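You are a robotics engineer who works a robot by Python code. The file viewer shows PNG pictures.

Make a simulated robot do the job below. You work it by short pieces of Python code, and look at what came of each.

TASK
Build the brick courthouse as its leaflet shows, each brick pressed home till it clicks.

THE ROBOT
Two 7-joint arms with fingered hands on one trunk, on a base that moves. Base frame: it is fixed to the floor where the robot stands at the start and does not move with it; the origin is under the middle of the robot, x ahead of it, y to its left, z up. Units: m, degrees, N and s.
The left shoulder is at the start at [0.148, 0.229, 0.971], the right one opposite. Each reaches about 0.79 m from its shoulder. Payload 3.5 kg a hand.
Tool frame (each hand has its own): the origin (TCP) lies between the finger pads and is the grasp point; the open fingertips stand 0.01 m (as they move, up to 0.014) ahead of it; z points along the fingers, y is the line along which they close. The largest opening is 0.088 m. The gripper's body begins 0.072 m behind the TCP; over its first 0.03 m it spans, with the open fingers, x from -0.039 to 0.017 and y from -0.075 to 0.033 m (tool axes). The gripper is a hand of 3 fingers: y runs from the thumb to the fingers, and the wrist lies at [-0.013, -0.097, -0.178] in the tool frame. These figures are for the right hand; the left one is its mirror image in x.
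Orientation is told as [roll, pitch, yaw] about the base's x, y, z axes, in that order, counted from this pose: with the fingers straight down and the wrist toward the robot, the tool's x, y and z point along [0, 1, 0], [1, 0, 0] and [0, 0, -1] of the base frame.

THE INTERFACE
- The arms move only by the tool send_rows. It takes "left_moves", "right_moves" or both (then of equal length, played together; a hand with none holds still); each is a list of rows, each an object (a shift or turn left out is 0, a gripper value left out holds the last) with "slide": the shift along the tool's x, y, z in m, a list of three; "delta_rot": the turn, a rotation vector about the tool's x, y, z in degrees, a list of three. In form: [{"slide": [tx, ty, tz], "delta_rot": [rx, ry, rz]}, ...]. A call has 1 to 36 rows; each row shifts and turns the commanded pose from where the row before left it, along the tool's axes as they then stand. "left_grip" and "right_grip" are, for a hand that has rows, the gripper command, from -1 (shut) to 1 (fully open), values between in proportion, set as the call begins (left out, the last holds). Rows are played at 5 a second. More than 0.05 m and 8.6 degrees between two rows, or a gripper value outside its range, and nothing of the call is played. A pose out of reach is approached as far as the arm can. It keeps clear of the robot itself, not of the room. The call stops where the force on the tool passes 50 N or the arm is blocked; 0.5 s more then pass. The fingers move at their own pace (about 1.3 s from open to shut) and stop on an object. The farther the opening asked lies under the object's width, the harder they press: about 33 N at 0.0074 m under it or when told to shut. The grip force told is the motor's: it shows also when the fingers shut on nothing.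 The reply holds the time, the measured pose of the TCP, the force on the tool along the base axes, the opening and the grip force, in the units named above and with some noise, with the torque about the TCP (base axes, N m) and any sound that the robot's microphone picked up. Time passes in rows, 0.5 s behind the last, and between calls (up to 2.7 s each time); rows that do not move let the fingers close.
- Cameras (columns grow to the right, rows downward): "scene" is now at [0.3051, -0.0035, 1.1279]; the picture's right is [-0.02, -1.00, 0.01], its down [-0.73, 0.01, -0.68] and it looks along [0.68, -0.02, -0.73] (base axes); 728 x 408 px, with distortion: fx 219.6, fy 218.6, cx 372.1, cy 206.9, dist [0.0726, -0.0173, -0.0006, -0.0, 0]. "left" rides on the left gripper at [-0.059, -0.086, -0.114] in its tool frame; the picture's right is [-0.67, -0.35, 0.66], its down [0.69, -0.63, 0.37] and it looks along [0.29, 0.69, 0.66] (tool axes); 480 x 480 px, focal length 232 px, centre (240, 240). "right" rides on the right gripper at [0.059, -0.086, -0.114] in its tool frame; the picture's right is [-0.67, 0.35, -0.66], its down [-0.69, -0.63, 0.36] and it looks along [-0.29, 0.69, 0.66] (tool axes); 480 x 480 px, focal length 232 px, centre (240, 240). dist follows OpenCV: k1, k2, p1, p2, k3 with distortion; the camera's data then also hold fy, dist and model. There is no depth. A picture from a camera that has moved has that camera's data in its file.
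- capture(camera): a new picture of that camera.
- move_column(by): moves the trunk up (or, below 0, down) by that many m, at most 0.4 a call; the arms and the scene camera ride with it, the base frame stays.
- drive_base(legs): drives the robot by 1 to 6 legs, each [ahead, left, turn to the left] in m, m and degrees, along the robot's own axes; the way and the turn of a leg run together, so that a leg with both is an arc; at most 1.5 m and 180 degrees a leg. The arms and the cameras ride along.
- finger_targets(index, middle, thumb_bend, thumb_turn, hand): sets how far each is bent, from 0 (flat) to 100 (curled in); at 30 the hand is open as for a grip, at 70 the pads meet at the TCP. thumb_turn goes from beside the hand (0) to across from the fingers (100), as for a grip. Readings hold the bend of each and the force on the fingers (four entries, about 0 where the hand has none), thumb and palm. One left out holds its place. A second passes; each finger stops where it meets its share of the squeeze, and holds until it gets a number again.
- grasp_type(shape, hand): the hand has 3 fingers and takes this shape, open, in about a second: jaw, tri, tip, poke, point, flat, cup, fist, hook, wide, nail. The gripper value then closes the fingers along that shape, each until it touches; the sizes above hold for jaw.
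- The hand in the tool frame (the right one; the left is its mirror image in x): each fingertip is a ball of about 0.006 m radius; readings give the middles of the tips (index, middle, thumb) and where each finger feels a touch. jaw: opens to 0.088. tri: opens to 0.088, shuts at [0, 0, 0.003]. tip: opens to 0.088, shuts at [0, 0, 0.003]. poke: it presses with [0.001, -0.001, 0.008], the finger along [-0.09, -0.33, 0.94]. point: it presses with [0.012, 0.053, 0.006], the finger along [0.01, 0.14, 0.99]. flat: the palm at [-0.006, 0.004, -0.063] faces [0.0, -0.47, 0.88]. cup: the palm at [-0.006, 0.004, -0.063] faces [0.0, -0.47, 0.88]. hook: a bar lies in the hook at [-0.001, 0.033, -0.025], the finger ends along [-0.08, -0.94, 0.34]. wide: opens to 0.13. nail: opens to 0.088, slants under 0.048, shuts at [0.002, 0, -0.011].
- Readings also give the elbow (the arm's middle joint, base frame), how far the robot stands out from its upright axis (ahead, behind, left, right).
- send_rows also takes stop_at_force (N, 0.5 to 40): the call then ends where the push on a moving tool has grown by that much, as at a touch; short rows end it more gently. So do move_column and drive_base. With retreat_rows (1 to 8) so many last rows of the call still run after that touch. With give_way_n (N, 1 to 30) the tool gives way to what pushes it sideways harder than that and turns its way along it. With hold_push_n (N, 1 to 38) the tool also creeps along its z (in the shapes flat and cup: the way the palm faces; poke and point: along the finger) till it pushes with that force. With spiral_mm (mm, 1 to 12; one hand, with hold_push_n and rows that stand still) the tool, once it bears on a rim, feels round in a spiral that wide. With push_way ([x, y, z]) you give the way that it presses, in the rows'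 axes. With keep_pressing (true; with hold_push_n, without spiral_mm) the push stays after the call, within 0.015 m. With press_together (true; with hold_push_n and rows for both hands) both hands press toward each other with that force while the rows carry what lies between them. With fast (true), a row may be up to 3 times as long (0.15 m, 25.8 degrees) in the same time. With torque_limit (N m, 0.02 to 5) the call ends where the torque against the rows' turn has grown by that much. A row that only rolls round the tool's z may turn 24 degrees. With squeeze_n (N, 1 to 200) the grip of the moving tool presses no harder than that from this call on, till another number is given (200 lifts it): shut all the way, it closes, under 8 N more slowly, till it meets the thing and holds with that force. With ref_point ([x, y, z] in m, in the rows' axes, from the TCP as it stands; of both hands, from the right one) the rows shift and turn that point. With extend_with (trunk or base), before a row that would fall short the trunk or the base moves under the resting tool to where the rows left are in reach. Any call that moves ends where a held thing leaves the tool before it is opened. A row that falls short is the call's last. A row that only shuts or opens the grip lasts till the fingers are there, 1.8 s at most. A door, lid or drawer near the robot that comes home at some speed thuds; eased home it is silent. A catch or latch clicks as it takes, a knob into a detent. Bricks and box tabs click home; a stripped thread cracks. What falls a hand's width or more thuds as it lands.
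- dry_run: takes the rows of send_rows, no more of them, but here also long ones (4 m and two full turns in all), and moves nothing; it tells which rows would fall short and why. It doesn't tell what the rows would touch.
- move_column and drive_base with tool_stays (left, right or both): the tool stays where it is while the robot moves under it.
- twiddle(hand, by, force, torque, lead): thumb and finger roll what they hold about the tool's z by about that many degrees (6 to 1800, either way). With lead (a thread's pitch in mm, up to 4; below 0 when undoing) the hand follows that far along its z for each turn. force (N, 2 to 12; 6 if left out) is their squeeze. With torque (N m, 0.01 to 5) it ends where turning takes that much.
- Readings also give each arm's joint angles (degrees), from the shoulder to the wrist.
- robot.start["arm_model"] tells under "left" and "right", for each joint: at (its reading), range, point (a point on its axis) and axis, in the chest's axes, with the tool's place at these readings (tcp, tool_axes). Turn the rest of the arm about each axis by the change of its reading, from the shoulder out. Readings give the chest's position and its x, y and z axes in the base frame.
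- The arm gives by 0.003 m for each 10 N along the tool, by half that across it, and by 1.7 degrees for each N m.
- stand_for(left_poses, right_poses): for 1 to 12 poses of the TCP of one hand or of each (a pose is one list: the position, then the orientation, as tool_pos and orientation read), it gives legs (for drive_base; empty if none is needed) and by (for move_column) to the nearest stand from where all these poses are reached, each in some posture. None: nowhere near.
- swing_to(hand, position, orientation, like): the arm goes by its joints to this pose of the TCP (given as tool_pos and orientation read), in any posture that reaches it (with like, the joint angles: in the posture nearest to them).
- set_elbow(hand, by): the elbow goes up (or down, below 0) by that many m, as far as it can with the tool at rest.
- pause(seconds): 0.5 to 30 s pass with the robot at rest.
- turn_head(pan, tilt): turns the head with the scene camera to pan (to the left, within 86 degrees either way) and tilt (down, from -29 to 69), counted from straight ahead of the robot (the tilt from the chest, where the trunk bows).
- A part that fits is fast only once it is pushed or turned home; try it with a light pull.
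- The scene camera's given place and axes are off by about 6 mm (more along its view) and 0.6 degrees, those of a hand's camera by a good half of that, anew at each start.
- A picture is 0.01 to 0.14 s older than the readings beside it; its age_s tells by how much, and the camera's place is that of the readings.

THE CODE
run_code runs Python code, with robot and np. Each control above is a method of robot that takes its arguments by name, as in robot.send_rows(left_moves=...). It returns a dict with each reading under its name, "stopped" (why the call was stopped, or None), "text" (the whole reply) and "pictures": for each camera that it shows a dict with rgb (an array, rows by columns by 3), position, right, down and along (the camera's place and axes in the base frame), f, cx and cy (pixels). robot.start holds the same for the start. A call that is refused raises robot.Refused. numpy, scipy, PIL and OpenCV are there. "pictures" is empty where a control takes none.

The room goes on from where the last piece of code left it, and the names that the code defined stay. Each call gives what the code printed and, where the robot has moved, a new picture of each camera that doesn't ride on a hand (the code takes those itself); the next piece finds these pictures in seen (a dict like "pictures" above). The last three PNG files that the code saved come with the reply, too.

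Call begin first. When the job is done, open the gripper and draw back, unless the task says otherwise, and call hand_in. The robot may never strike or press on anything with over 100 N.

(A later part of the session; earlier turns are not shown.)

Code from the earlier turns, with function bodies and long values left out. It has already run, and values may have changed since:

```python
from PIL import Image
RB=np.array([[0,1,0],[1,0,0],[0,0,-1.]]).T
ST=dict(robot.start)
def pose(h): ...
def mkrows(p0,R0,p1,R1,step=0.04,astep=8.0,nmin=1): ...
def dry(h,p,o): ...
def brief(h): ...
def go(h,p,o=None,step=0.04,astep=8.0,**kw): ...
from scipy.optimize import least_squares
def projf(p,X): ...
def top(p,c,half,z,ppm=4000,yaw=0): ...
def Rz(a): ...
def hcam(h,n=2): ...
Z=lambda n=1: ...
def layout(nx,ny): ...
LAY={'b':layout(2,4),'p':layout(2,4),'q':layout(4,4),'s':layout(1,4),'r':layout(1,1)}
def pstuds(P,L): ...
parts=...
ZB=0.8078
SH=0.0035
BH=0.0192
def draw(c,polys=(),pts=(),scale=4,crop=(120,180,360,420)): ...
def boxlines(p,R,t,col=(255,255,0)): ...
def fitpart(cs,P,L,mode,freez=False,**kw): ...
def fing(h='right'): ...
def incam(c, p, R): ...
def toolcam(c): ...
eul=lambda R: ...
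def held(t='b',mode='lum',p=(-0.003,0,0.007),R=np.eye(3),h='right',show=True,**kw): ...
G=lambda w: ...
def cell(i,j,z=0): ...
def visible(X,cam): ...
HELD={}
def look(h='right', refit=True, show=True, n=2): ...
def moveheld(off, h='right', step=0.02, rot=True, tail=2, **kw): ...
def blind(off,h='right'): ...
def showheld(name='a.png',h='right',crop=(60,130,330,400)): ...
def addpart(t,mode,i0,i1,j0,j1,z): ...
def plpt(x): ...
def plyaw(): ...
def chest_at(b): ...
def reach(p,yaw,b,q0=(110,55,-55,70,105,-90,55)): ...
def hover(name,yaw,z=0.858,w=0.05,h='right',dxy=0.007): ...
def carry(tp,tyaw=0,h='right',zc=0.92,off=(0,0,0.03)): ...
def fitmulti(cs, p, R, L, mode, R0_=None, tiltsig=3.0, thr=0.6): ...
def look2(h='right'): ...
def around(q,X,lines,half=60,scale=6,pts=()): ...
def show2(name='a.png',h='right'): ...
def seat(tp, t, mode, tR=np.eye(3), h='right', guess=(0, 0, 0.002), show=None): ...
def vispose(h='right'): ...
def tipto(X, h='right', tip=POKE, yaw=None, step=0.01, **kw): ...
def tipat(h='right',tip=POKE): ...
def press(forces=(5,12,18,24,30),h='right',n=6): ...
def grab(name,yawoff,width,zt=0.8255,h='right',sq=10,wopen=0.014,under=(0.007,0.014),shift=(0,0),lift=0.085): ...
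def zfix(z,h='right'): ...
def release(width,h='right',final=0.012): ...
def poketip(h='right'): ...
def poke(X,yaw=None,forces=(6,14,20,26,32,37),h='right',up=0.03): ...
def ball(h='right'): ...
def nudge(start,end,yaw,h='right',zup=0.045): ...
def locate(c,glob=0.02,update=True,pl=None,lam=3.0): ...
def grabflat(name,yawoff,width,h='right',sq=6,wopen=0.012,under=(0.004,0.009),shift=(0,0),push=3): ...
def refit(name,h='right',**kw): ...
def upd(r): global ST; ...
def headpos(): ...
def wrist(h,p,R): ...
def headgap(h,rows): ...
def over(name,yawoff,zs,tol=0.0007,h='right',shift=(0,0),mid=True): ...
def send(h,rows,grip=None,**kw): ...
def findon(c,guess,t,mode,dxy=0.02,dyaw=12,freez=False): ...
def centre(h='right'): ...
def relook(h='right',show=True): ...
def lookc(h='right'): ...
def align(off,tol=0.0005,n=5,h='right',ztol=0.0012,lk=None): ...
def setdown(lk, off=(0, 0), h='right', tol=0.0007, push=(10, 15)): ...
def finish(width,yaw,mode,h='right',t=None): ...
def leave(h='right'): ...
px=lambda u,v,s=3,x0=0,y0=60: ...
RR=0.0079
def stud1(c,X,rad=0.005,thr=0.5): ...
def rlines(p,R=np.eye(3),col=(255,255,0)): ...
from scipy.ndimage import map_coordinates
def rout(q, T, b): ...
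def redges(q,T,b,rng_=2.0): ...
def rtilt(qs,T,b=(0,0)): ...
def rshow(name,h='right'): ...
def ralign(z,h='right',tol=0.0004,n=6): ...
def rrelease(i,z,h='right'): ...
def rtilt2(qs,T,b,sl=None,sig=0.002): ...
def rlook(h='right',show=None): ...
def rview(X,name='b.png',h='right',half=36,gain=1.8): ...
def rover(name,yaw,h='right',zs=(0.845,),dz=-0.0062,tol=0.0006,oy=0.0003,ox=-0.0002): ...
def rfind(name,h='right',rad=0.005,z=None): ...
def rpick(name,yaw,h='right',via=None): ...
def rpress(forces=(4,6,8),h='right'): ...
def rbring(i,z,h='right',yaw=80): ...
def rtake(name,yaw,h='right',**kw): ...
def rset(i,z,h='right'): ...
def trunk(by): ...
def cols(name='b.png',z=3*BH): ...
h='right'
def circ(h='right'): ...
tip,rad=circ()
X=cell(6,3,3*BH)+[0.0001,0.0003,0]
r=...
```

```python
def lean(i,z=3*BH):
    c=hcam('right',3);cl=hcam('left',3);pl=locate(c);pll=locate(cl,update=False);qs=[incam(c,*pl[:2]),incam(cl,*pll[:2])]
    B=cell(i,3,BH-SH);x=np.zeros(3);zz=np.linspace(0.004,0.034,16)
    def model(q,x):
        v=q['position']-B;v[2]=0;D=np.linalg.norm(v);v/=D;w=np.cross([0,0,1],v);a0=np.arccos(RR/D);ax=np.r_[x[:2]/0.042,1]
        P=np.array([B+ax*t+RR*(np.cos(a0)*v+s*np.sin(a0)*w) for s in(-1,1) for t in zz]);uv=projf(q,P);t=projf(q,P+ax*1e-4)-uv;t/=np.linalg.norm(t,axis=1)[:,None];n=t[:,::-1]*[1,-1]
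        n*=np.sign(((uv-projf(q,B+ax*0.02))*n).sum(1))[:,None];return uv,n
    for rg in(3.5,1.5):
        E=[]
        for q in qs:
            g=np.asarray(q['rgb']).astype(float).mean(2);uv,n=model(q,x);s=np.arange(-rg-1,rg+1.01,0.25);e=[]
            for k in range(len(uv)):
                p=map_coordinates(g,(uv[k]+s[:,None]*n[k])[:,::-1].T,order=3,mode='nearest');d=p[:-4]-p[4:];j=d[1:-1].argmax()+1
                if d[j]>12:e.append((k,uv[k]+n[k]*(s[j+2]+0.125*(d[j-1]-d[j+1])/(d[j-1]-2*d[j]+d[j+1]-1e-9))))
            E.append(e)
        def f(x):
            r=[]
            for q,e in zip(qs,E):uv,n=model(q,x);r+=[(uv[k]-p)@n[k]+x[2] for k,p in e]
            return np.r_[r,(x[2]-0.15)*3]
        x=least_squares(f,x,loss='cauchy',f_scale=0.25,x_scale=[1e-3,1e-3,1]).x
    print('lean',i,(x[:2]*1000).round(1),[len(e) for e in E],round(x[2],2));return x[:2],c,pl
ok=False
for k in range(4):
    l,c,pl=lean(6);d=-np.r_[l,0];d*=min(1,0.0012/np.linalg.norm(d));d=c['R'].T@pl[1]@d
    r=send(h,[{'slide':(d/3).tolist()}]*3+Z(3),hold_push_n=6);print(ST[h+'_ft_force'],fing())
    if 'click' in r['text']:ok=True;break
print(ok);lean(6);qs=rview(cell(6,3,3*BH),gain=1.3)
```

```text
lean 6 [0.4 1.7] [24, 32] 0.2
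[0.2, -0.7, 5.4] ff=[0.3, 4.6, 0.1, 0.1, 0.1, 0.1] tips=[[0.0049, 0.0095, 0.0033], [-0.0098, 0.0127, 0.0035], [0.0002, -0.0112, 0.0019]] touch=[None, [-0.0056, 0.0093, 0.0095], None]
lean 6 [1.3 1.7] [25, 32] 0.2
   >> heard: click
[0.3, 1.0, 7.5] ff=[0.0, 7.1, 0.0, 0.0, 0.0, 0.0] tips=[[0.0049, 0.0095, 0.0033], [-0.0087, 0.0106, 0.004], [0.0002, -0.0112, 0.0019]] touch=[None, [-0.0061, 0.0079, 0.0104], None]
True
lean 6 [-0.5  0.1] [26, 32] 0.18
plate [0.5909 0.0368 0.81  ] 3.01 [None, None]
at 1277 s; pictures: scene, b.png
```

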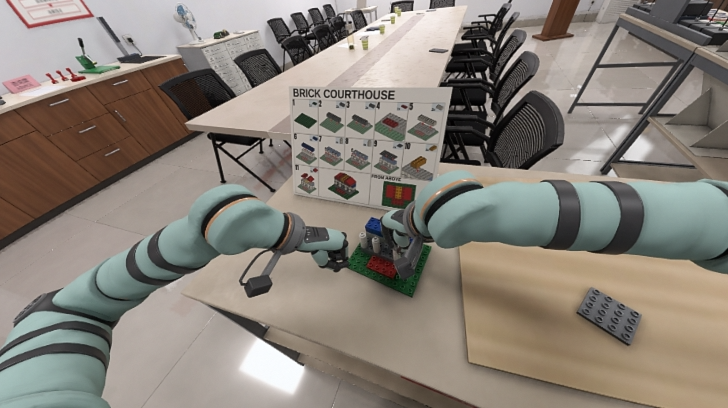

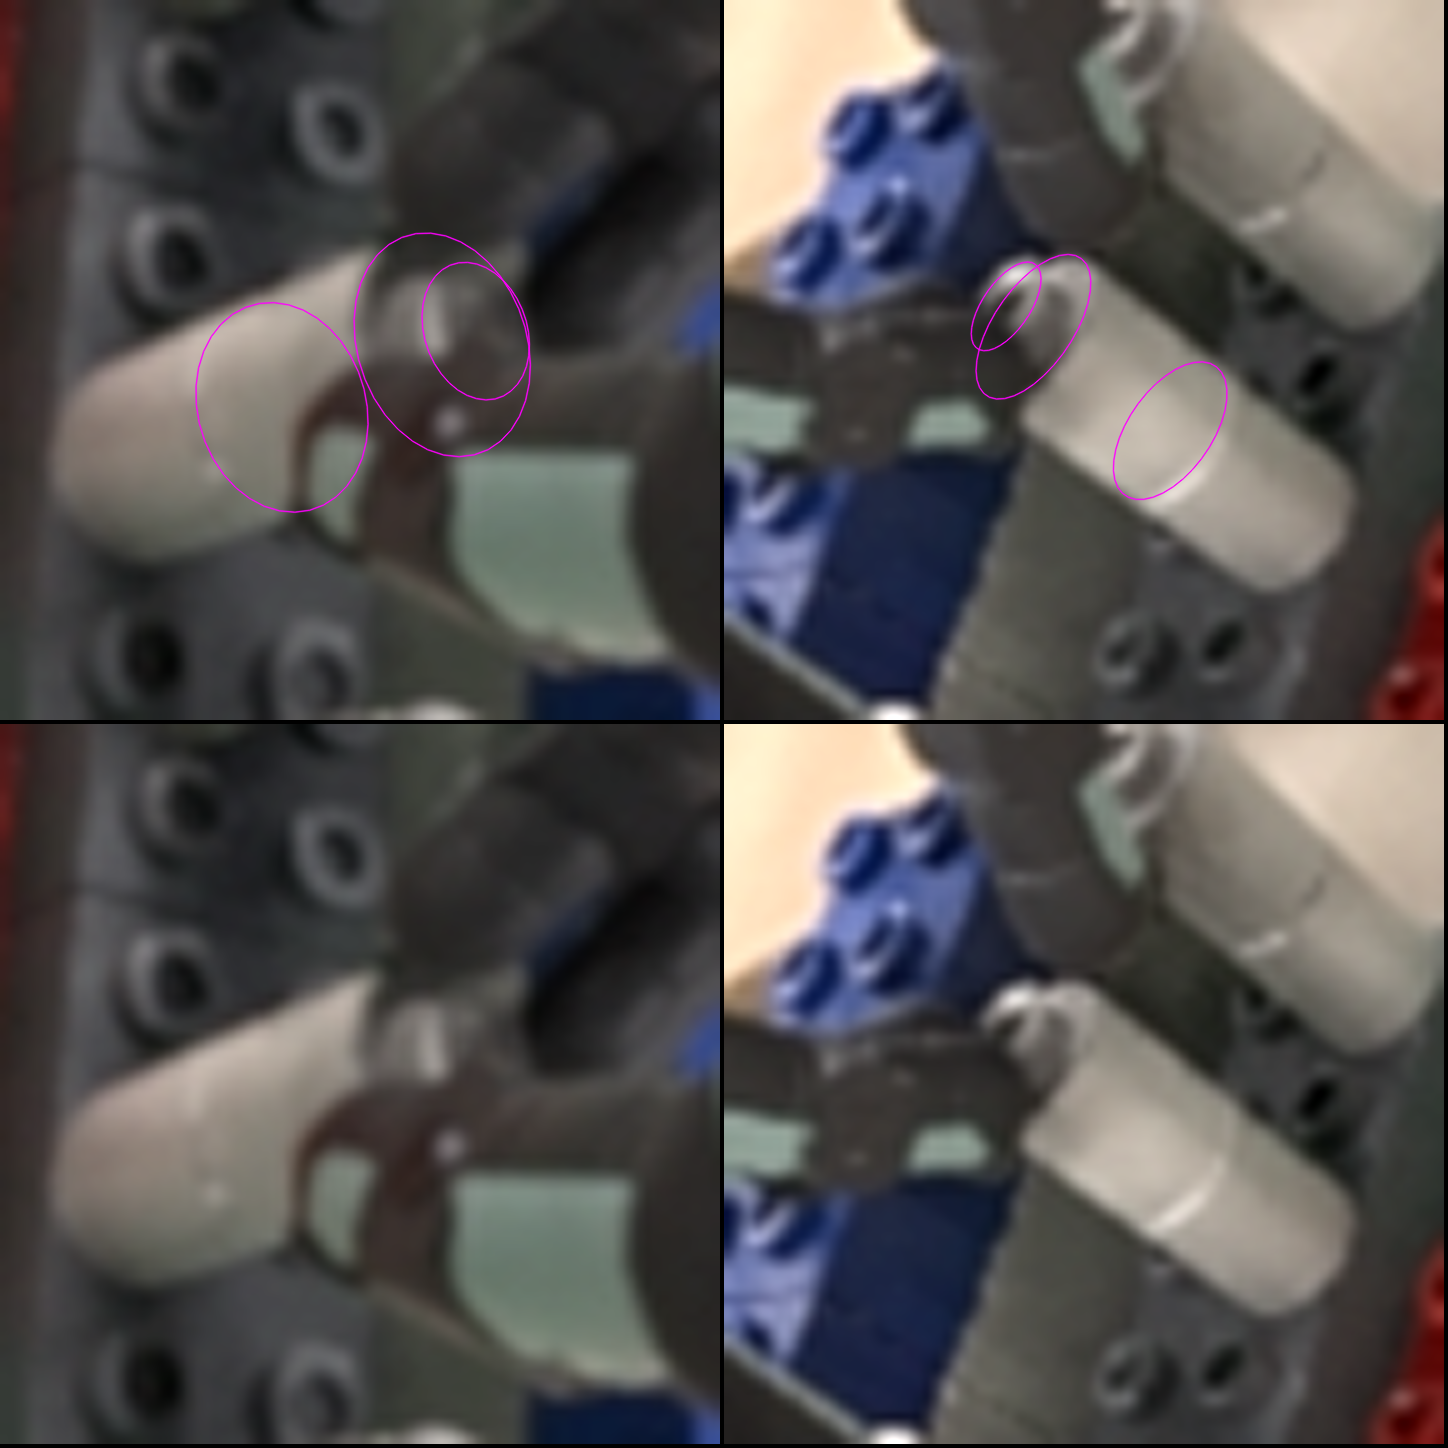

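```python
send(h,[{'slide':[0,0,-0.002]}]*4+[{'slide':[0,0,-0.01]}]*3+Z(1))
go('left',[0.52,0.17,0.875],[0,0,-30],step=0.02);send('left',Z(1))
qs=cols()
```

```text
1 top err [ 0.1 -0.  -0.2] 0.0
3 top err [ 0.4 -0.1 -0.4] 0.1
6 top err [-0.1  0.1 -0.3] 0.0
8 top err [ 0.  -0.  -0.1] 0.1
at 1281 s; pictures: scene, b.png
```

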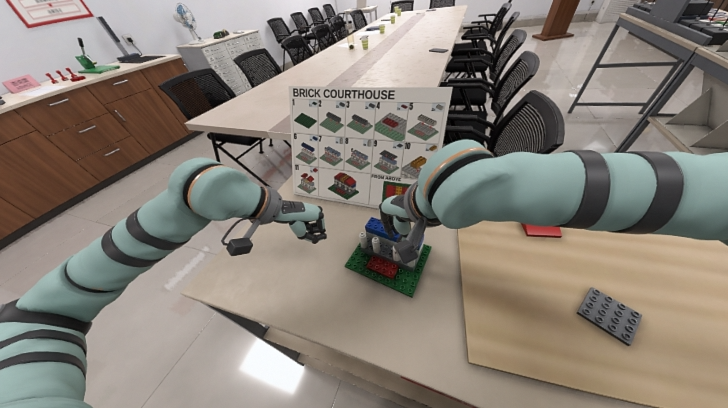

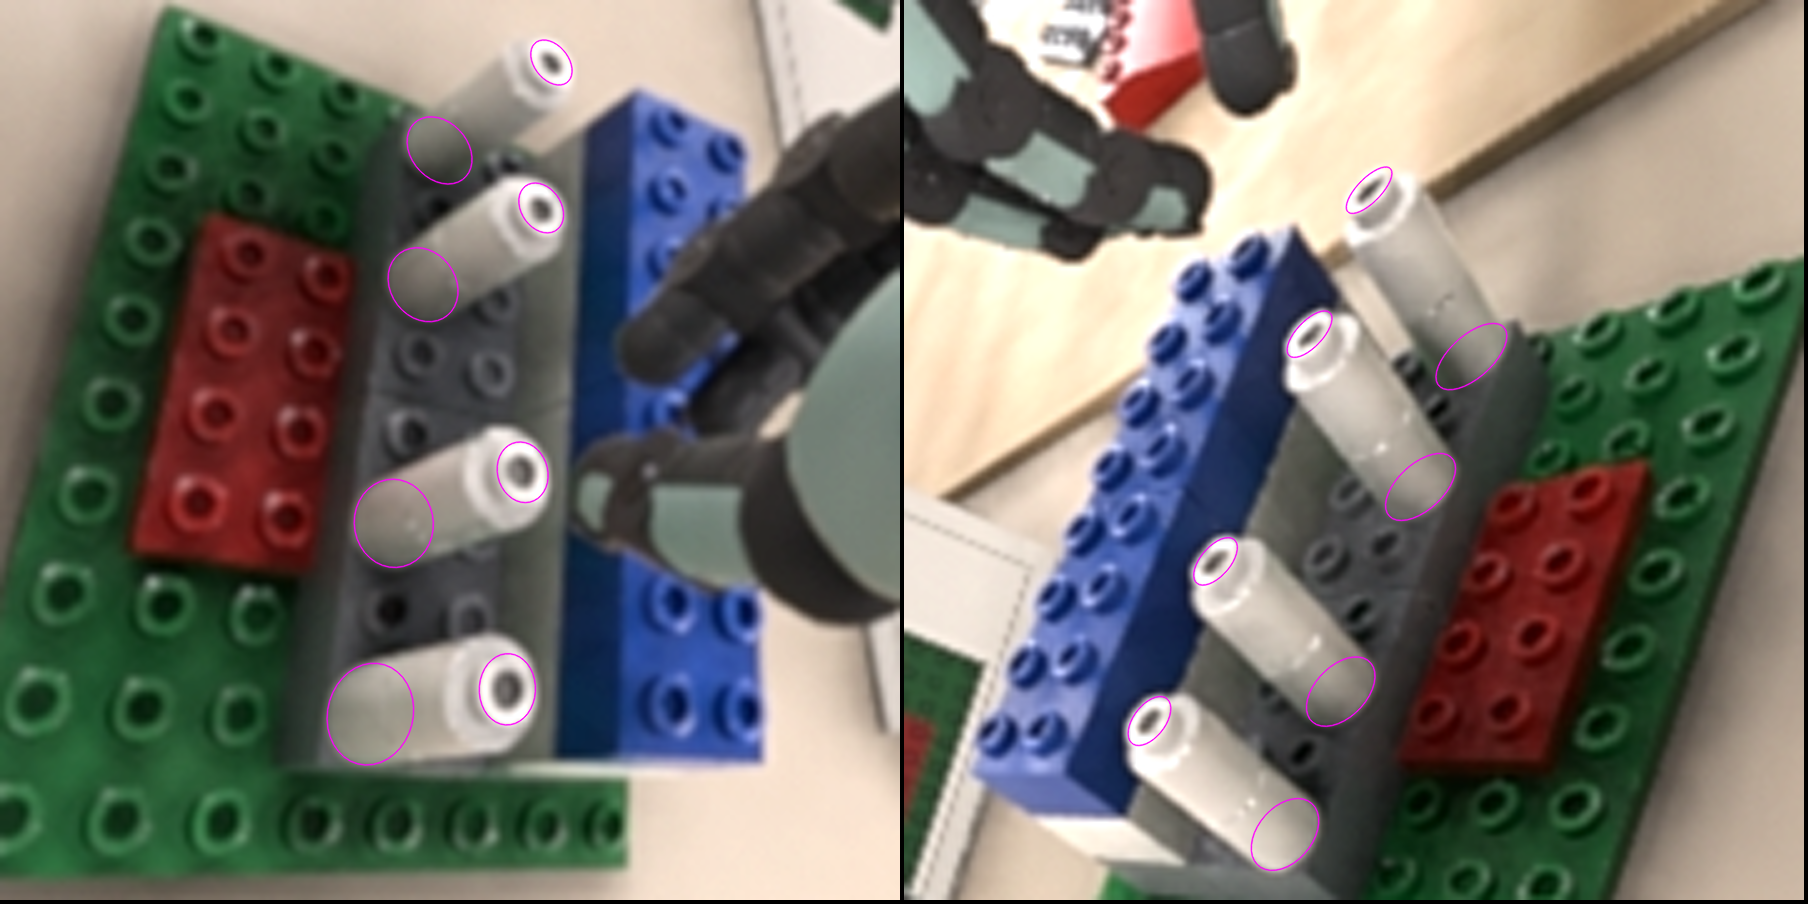

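```python
p,R=pose('right');go('right',[p[0],p[1],0.945]);go('right',[0.70,-0.11,0.945],[0,0,19])
upd(robot.grasp_type(shape='tip',hand='right'));send('right',Z(3),grip=G(0.02));print(fing())
go('right',[0.70,-0.11,0.86],step=0.02);send('right',Z(2))
c=hcam('right',3)
img,Xg=top(c,(0.68,-0.10),(0.10,0.06),ZB,4000,yaw=18.8);Image.fromarray(img).save('b.png');Image.fromarray(draw(c,scale=2,crop=(0,0,480,480))).save('c.png')
```

```text
ff=[0.1, 0.1, 0.0, 0.0, 0.0, 0.1] tips=[[-0.0002, 0.0149, 0.0027], [-0.0075, -0.0022, -0.0389], [-0.0003, -0.0169, 0.0019]] touch=None
at 1288 s; pictures: scene, b.png, c.png
```

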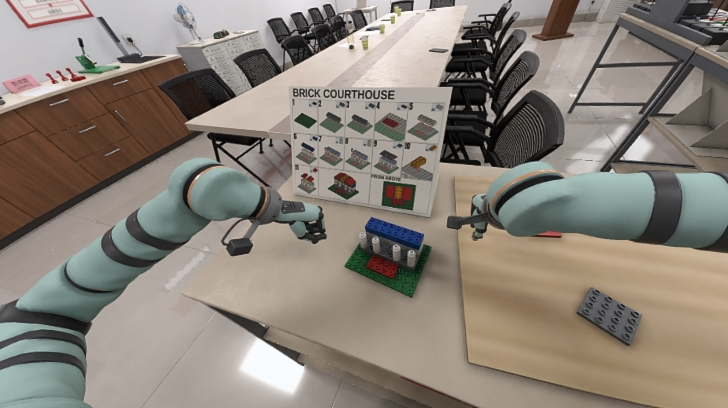

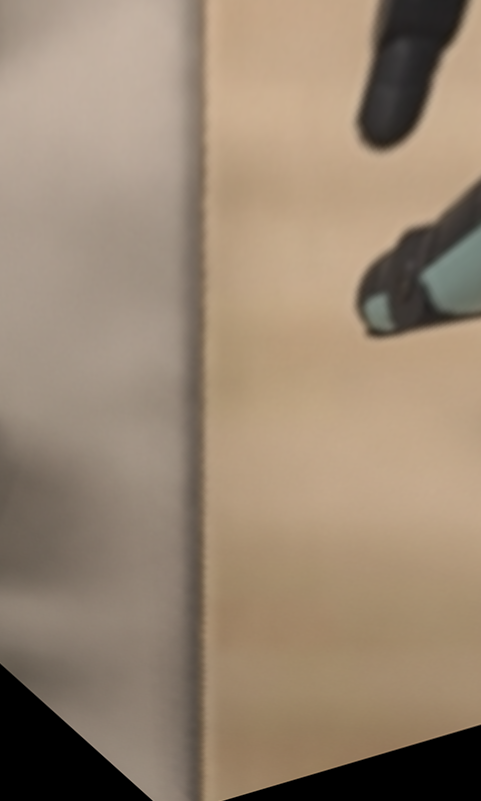

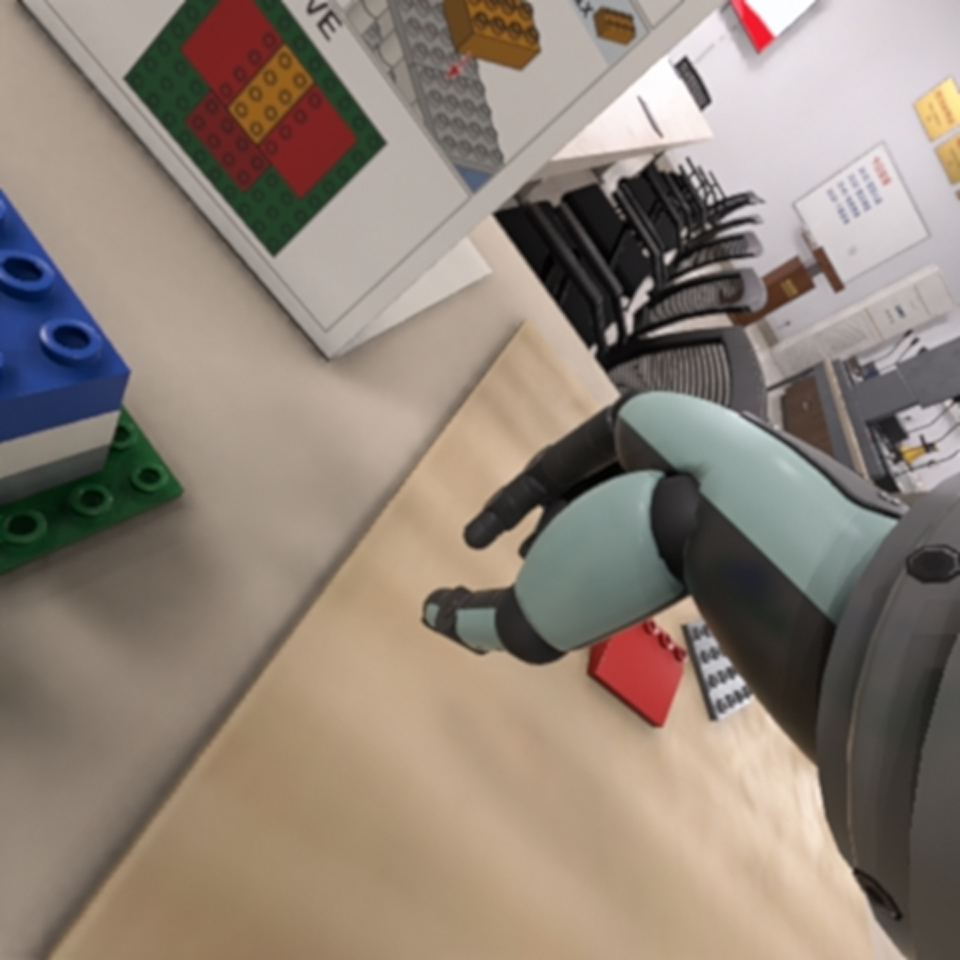

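```python
EY=18.6;E0=np.array([0.6771,-0.0916]);eu=Rz(EY)[:2,0];en=Rz(EY)[:2,1]
go('right',[0.70,-0.11,0.90]);print(dry('right',[0.658,-0.332,0.90],[0,0,-18]))
go('right',[0.665,-0.335,0.90],[0,0,-18],step=0.03);go('right',[0.662,-0.335,0.85],step=0.02);send('right',Z(2))
P,c=refit('Q1',dxy=0.007,dyaw=6);print(brief('right'))
Image.fromarray(draw(c,boxlines(P[:3],Rz(P[3]),'q'),scale=4,crop=(100,170,340,410))).save('b.png')
```

```text
every row is in reach
right fingertips at the last pose, as now bent (base frame): [[0.672, -0.338, 0.897], [0.653, -0.339, 0.939], [0.642, -0.328, 0.898]]
fit (array([  0.6577,  -0.3313,   0.8177, -17.8045]), [15], 0.17194219563509752) [ 0.6607 -0.3366  0.8508]
right p=[ 0.6607 -0.3366  0.8508] o=[0.3, 0.0, -17.8] F=[0.9, 0.5, 0.7] M=[0.0, -0.03, 0.0] open=0.0213 gf=0.1 j=[104.8, 82.1, -94.7, 137.7, 86.1, -101.3, 146.5] stop=None
at 1292 s; pictures: scene, b.png
```

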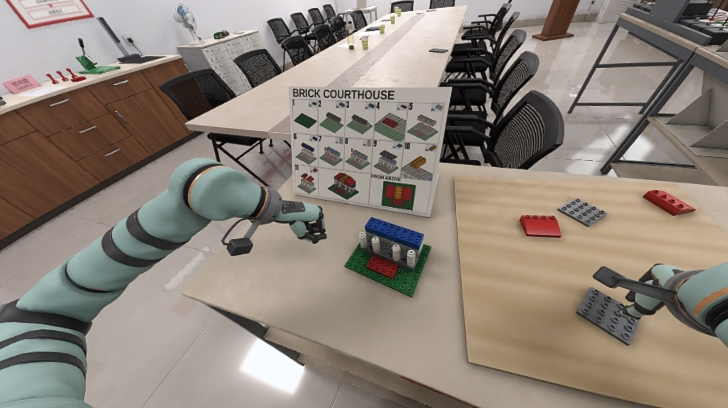

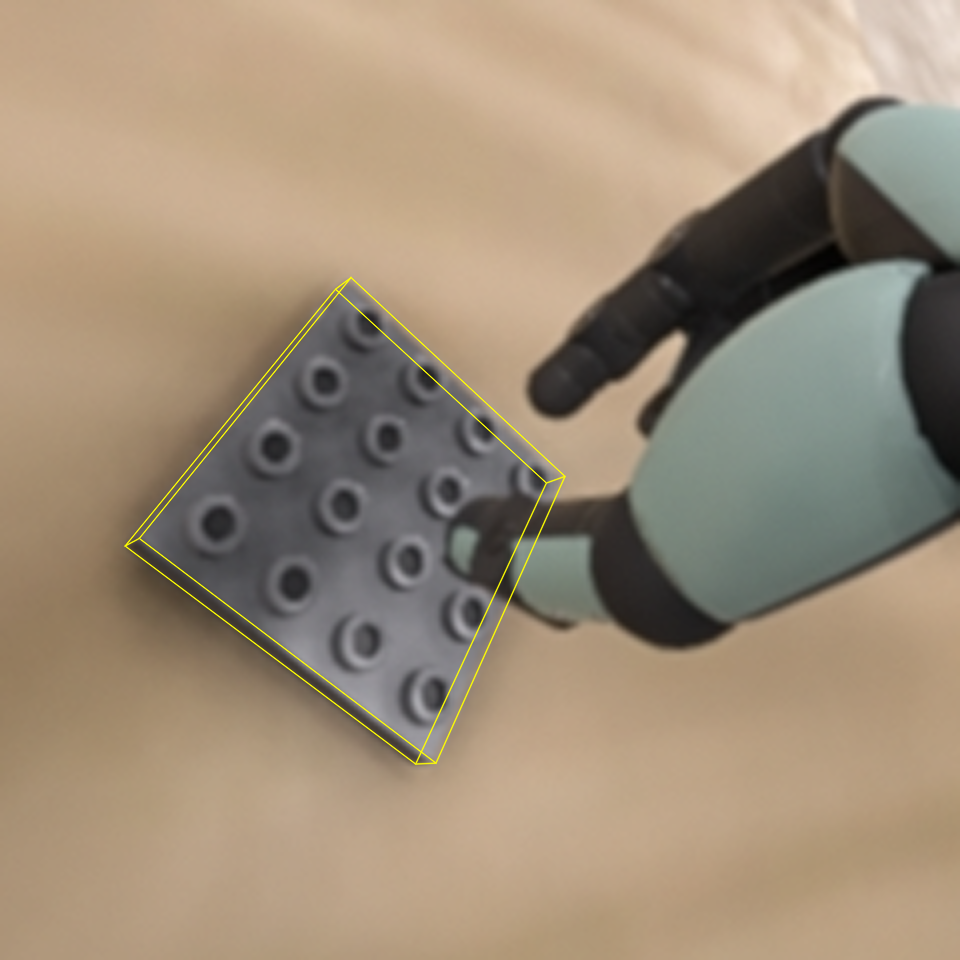

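```python
h='right'
def qtouch(name,yawoff=0,shift=(0,-0.016)):
    p0,R0_=over(name,yawoff,[0.831],shift=shift)
    send(h,Z(7),hold_push_n=4);print(brief(h),fing(h));P,c=refit(name,h,dxy=0.004,dyaw=4);return P,c
def qdrag(name,goal,step=0.008,astep=2.0):
    P=np.array(parts[name][2]);p,R=pose(h);D=Rz(goal[2]-P[3]);p1=np.r_[goal[:2],P[2]]+D@(p-P[:3])
    rows=mkrows(p,R,p1,D@R,step,astep)
    for i in range(0,len(rows),34):r=send(h,rows[i:i+34]+Z(2),hold_push_n=4)
    p2,R2=pose(h);D=R2@R.T;X=p2+D@(P[:3]-p);parts[name]=(*parts[name][:2],[X[0],X[1],P[2],P[3]+eul(D)[2]])
    print(brief(h),fing(h));return refit(name,h,dxy=0.006,dyaw=6)
P,c=qtouch('Q1')
P,c=qdrag('Q1',np.array([0.675,-0.25,-5]))
Image.fromarray(draw(c,boxlines(P[:3],Rz(P[3]),'q'),scale=4,crop=(100,170,340,410))).save('b.png')
```

```text
fit (array([  0.6577,  -0.3322,   0.8177, -17.927 ]), [14], 0.14583776268153903) [ 0.6537 -0.3473  0.8308]
part in hand frame [ -0.8  15.5 -13.2] [-0.4  -0.   -0.13]
right p=[ 0.6538 -0.3459  0.8249] o=[0.4, -0.1, -17.8] F=[-0.4, -0.1, 3.2] M=[-0.02, -0.01, 0.04] open=0.0214 gf=0.0 j=[102.1, 82.2, -98.5, 138.7, 79.2, -98.7, 148.2] stop=None ff=[2.2, 0.1, 0.0, 0.0, 1.4, 0.0] tips=[[-0.0002, 0.0149, 0.0027], [-0.0075, -0.0022, -0.0389], [-0.0003, -0.0169, 0.0019]] touch=[[0.0038, 0.0169, 0.01], None, [0.0033, -0.0206, 0.0104]]
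fit (array([  0.658 ,  -0.3309,   0.8177, -18.0675]), [13], 0.13616995945504495) [ 0.6538 -0.3459  0.8249]
right p=[ 0.6742 -0.2671  0.8237] o=[0.1, -0.1, -5.1] F=[0.0, -3.2, 5.7] M=[0.02, 0.0, 0.02] open=0.0162 gf=1.7 j=[102.8, 69.3, -94.8, 130.4, 78.6, -95.4, 139.2] stop=None ff=[3.6, 0.0, 0.0, 0.0, 2.6, 0.0] tips=[[0.0007, 0.0108, 0.0029], [-0.0078, -0.0036, -0.044], [-0.0002, -0.012, 0.0019]] touch=[[0.0024, 0.0111, 0.0064], None, [0.0033, -0.0128, 0.0077]]
fit (array([ 0.6758, -0.2522,  0.8177, -3.234 ]), [14], 0.1462348895018029) [ 0.6742 -0.2671  0.8237]
at 1299 s; pictures: scene, b.png
```

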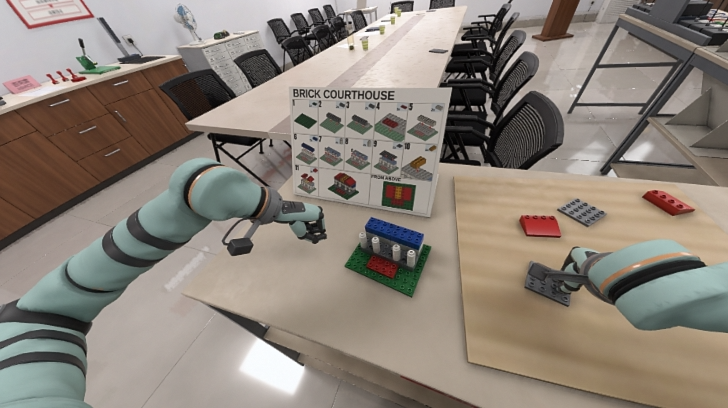

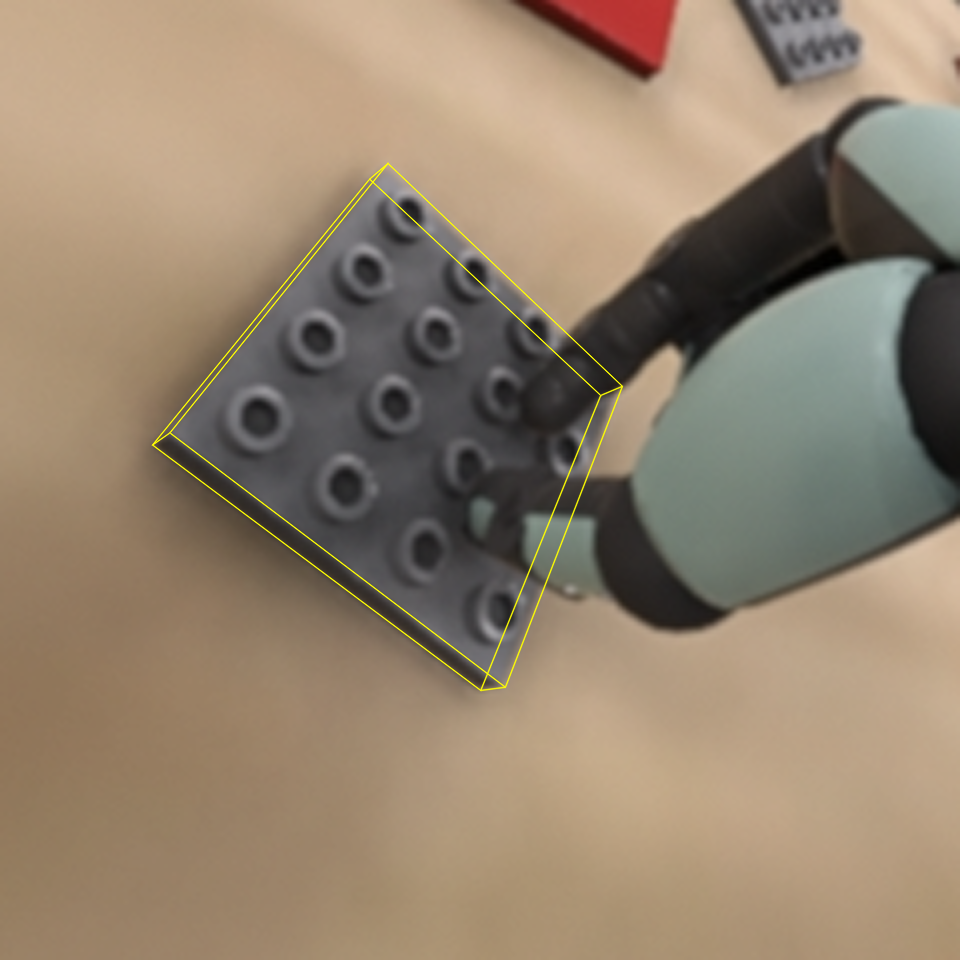

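```python
def edgeat(c,ctr):
    # board edge from this picture, before and behind the plate
    img,Xg=top(c,ctr,(0.075,0.03),ZB,4000,yaw=EY);f=img.astype(float);s=f[...,0]-f[...,2];pts=[]
    for r0 in list(range(10,150,20))+list(range(470,600,20)):
        p=s[r0-8:r0+8].mean(0);d=p[4:]-p[:-4];j=d.argmax()
        if d[j]>10 and np.median(p[min(j+10,230):j+40])>40:pts.append(Xg[r0,j+2,:2])
    pts=np.array(pts);o=(pts-E0)@en;print('edge offset mm',(o*1000).round(1));return float(np.median(o))
Eg=E0+eu*(-0.002)
P,c=qdrag('Q1',np.r_[Eg-en*0.02,EY]);o=edgeat(c,Eg);print('centre inside by',o-(P[:2]-E0)@en)
Image.fromarray(draw(c,boxlines(P[:3],Rz(P[3]),'q')+[([np.r_[E0+en*o+eu*t,ZB] for t in(-0.08,0.08)],(0,255,255))],scale=3,crop=(40,100,360,420))).save('b.png')
```

```text
right p=[ 0.6854 -0.1246  0.8242] o=[-0.3, 0.4, 16.7] F=[-0.1, -0.9, 3.7] M=[0.02, 0.03, 0.04] open=0.0183 gf=1.1 j=[103.4, 48.8, -88.9, 113.3, 76.9, -86.5, 118.2] stop=None ff=[1.4, 0.1, 0.0, 0.1, 2.9, 0.1] tips=[[-0.0001, 0.0136, 0.003], [-0.0059, -0.0028, -0.0415], [-0.0012, -0.0142, 0.0024]] touch=[[0.0031, 0.0128, 0.0076], None, [0.0021, -0.0151, 0.0095]]
fit (array([ 0.6812, -0.1118,  0.8177, 20.6462]), [14], 0.1662088095951359) [ 0.6854 -0.1246  0.8242]
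edge offset mm [0.8 0.5 0.5 0.5 0.5 0.5 0.5 0.5]
centre inside by 0.02099772035090117
at 1304 s; pictures: scene, b.png
```

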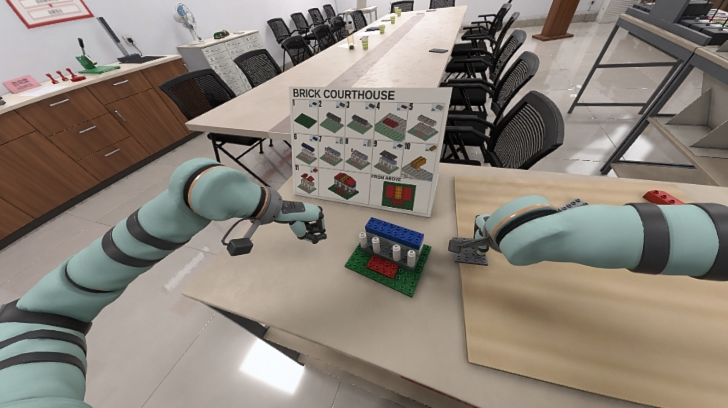

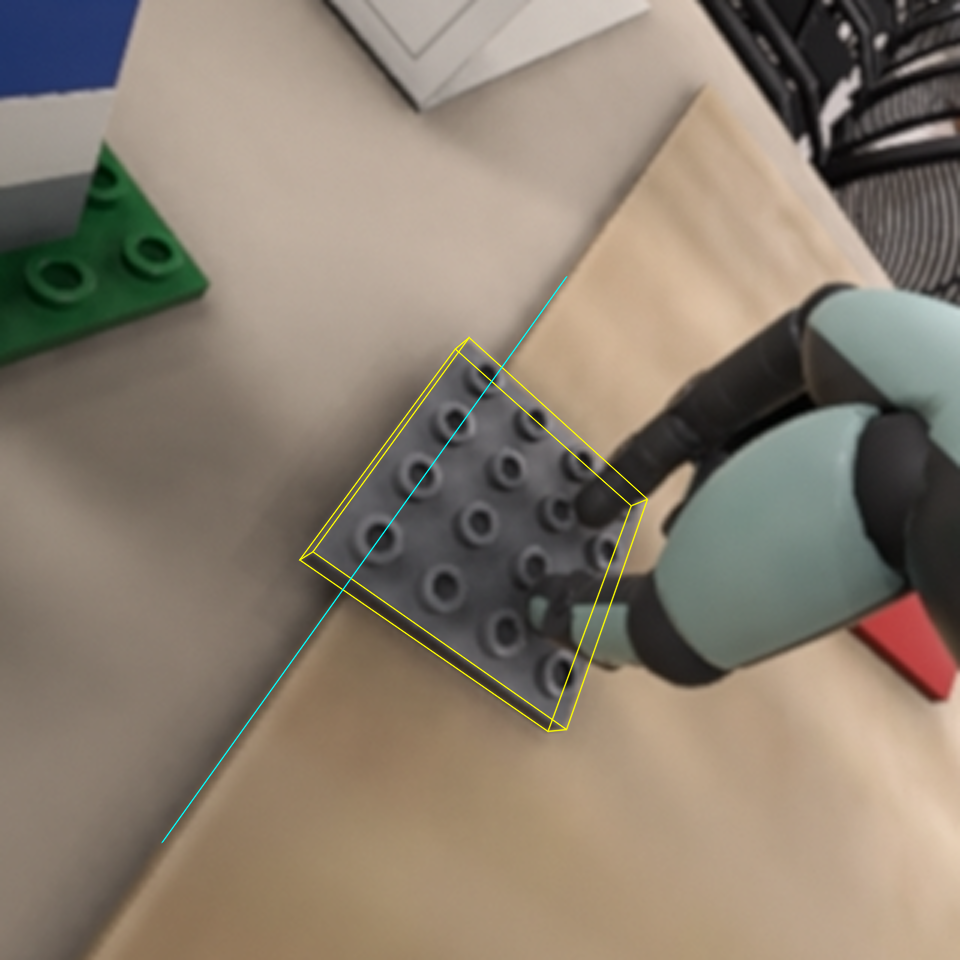

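```python
P,c=qdrag('Q1',np.r_[Eg+en*(o-0.005),EY],step=0.003);o=edgeat(c,Eg);print('centre inside by',o-(P[:2]-E0)@en)
send(h,Z(3),grip=G(0.0225));print(fing())
send(h,[{'slide':[0,0,-0.0015]}]*4+[{'slide':[0,0,-0.008]}]*3+Z(1))
P,c=refit('Q1',dxy=0.004,dyaw=4);o=edgeat(c,Eg);print('centre inside by',o-(P[:2]-E0)@en)
Image.fromarray(draw(c,boxlines(P[:3],Rz(P[3]),'q')+[([np.r_[E0+en*o+eu*t,ZB] for t in(-0.08,0.08)],(0,255,255))],scale=3,crop=(40,100,360,420))).save('b.png')
```

```text
right p=[ 0.6806 -0.109   0.8252] o=[0.1, 0.4, 14.8] F=[0.5, -1.3, 5.0] M=[-0.03, 0.01, 0.03] open=0.0182 gf=1.0 j=[104.3, 45.6, -89.0, 111.7, 78.3, -88.8, 122.1] stop=None ff=[2.3, 0.0, 0.0, 0.0, 2.4, 0.1] tips=[[-0.0001, 0.0136, 0.003], [-0.0059, -0.0028, -0.0415], [-0.0012, -0.0142, 0.0024]] touch=[[0.0024, 0.0135, 0.0075], None, [0.0024, -0.0141, 0.0093]]
fit (array([ 0.6778, -0.0963,  0.8177, 19.1811]), [13], 0.19075098461967288) [ 0.6806 -0.109   0.8252]
edge offset mm [1.3 1.5 1.3]
centre inside by 0.005879693404716438
ff=[2.0, 0.0, 0.0, 0.1, 1.8, 0.0] tips=[[-0.0004, 0.0164, 0.0032], [-0.0074, -0.0031, -0.0391], [0.0005, -0.0188, 0.0019]] touch=[[-0.0005, 0.0202, 0.0085], None, [-0.0002, -0.0234, 0.0069]]
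fit (array([ 0.6763, -0.095 ,  0.8177, 14.327 ]), [15], 0.25879846222005676) [ 0.6793 -0.1096  0.8544]
edge offset mm [0.5 0.3 0.8 0.3]
centre inside by 0.0033364232942844946
at 1309 s; pictures: scene, b.png
```

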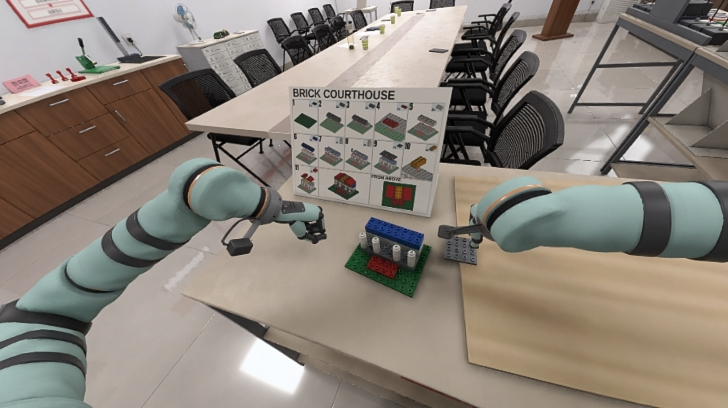

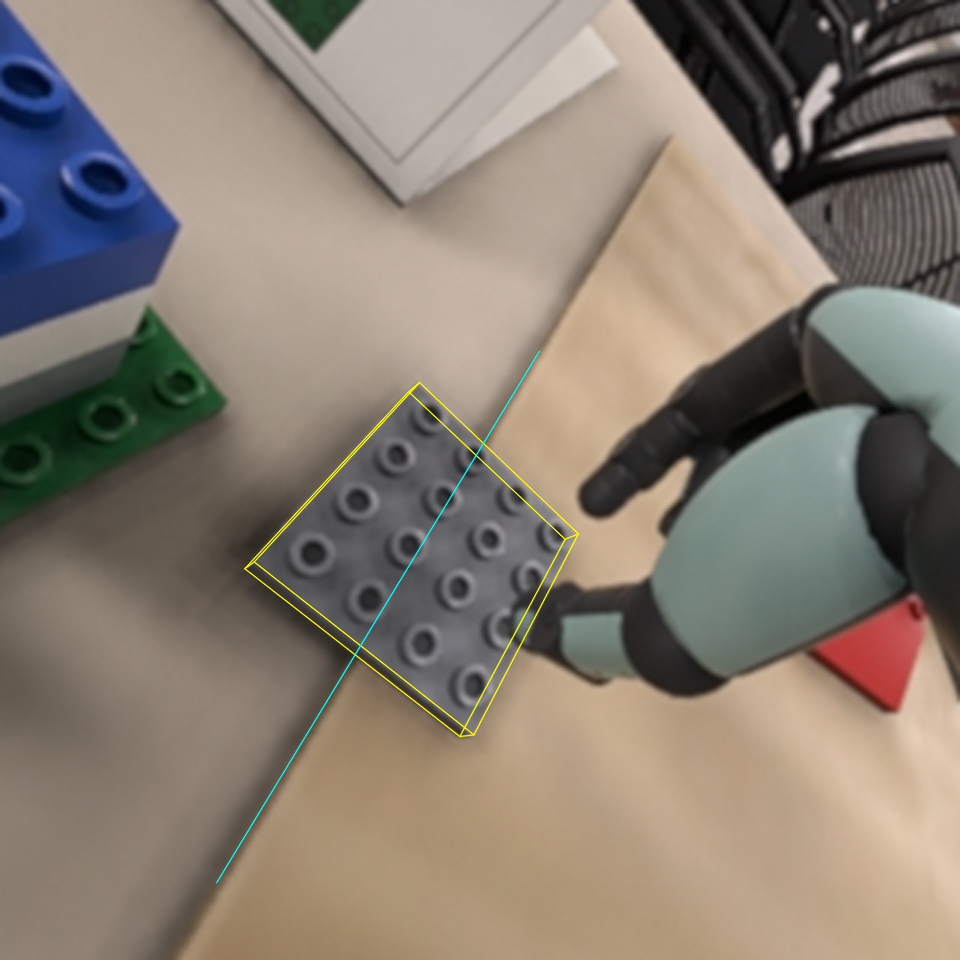

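```python
upd(robot.grasp_type(shape='jaw',hand=h));send(h,Z(3),grip=G(0.076));print(fing())
p0,R0_=over('Q1',0,[0.845,0.828],shift=(0,0.021))
P=np.array(parts['Q1'][2]);p,R=pose(h)
r=go(h,[p[0],p[1],0.8137],step=0.003,stop_at_force=3.5);send(h,Z(2));print(brief(h),fing())
P,c=refit('Q1',dxy=0.004,dyaw=4);print(fitpart([c],P,LAY['q'],'lum',freez=True,dxy=0.003,dyaw=3))
U=c['R']@RB.T;p0=U.T@(P[:3]-c['tp']);R0_=U.T@Rz(P[3]);print(p0*1000,eul(R0_))
Image.fromarray(draw(c,boxlines(P[:3],Rz(P[3]),'q'),scale=4,crop=(120,160,360,400))).save('b.png')
```

```text
ff=[0.0, 0.1, 0.1, 0.0, 0.1, 0.1] tips=[[0.0048, 0.0436, 0.0042], [-0.0091, 0.0437, 0.0031], [0.0001, -0.0434, 0.0037]] touch=None
fit (array([ 0.6748, -0.0955,  0.8177, 14.2042]), [10], 0.13913608716857856) [ 0.672  -0.0772  0.8441]
fit (array([ 0.675 , -0.0957,  0.8177, 14.4704]), [8], 0.12703379603589646) [ 0.6705 -0.0776  0.8271]
part in hand frame [ -0.1 -18.6  -9.4] [ 0.1  -0.3   0.07]
   >> stopped in row 5 (right hand): the force on the tool changed by as much as was asked; the commanded pose now lies on the row's line, as far along as the tool got
STOP stopped in row 5 (right hand): the force on the tool changed by as much as was asked; the commanded pose now lies on the row's line, as far along as the tool got
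right p=[ 0.6716 -0.0787  0.8183] o=[-0.2, 0.2, 14.4] F=[-0.1, 0.2, -0.1] M=[-0.01, -0.03, -0.01] open=0.076 gf=0.1 j=[105.2, 39.1, -89.3, 107.5, 79.3, -91.1, 125.3] stop=None ff=[0.0, 0.6, 0.1, 0.1, 0.1, 0.0] tips=[[0.0048, 0.0442, 0.0027], [-0.0091, 0.0437, 0.0031], [-0.0001, -0.0449, 0.0035]] touch=[None, [-0.0122, 0.0466, 0.0104], None]
fit (array([ 0.6763, -0.0965,  0.8177, 14.2168]), [6], 0.14246598060836752) [ 0.6716 -0.0787  0.8183]
(array([ 0.6755, -0.096 ,  0.8187, 14.3696]), [8], 0.13613462894539707)
[  0.0919 -18.3628  -0.6637] [ 0.2  -0.2  -0.18]
at 1318 s; pictures: scene, b.png
```

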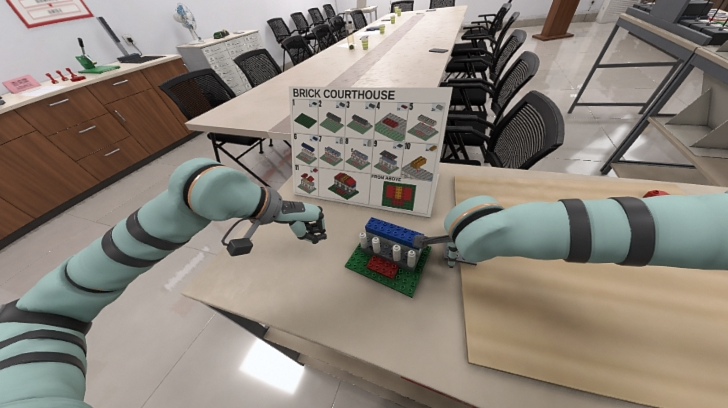

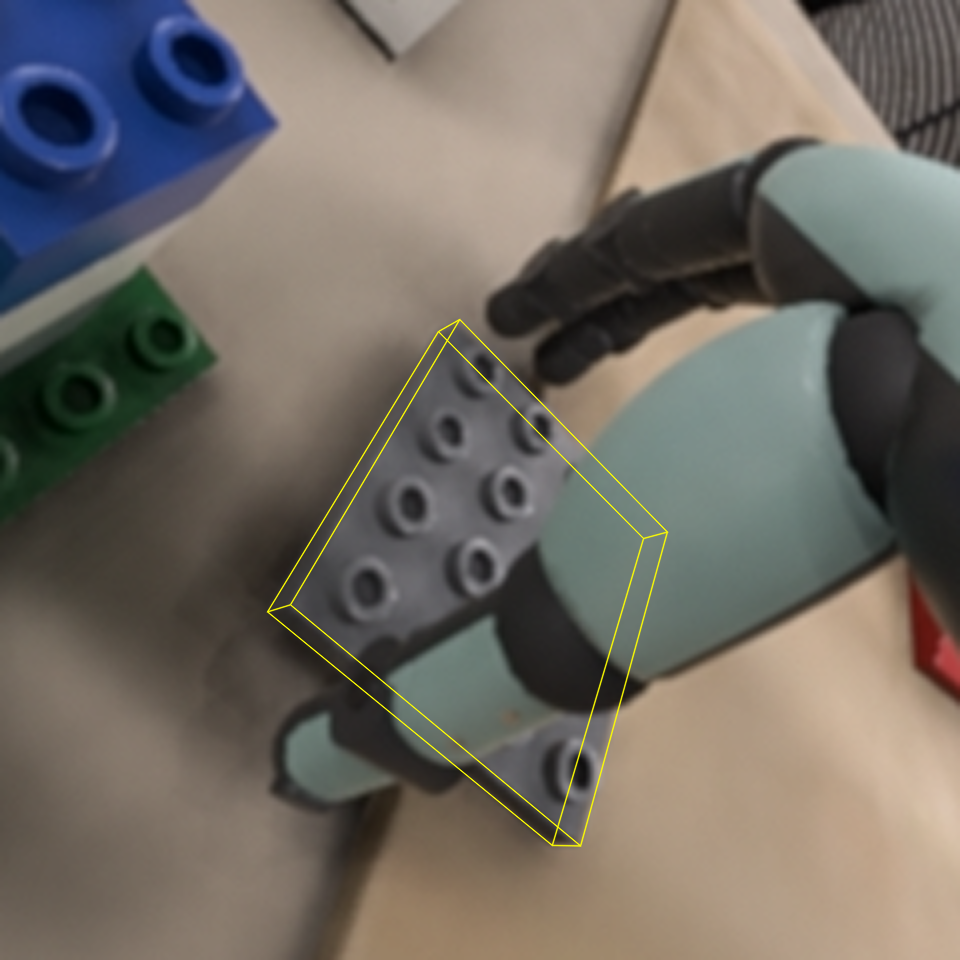

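```python
send(h,[{'slide':[0.002,0,-0.0005]}]*2+Z(1));p,R=pose(h)
r=go(h,[p[0],p[1],0.8142],step=0.002,stop_at_force=3.5);send(h,Z(2));print(brief(h),fing())
P,c=refit('Q1',dxy=0.004,dyaw=4)
U=c['R']@RB.T;p0=U.T@(P[:3]-c['tp']);R0_=U.T@Rz(P[3]);print(p0*1000,eul(R0_))
```

```text
right p=[ 0.6703 -0.0739  0.8142] o=[-0.1, 0.3, 14.4] F=[-0.5, -0.3, 1.1] M=[0.01, -0.01, -0.02] open=0.0754 gf=0.0 j=[104.9, 38.0, -89.5, 106.7, 79.0, -91.1, 125.6] stop=None ff=[0.0, 0.0, 0.1, 0.0, 0.0, 0.0] tips=[[0.0048, 0.0442, 0.0027], [-0.0091, 0.0437, 0.0031], [-0.0001, -0.0449, 0.0035]] touch=None
fit (array([ 0.6762, -0.096 ,  0.8177, 14.5677]), [8], 0.23792906166198996) [ 0.6703 -0.0739  0.8142]
[  0.2116 -22.8546   3.4614] [ 0.1  -0.3   0.17]
at 1321 s; pictures: scene
```

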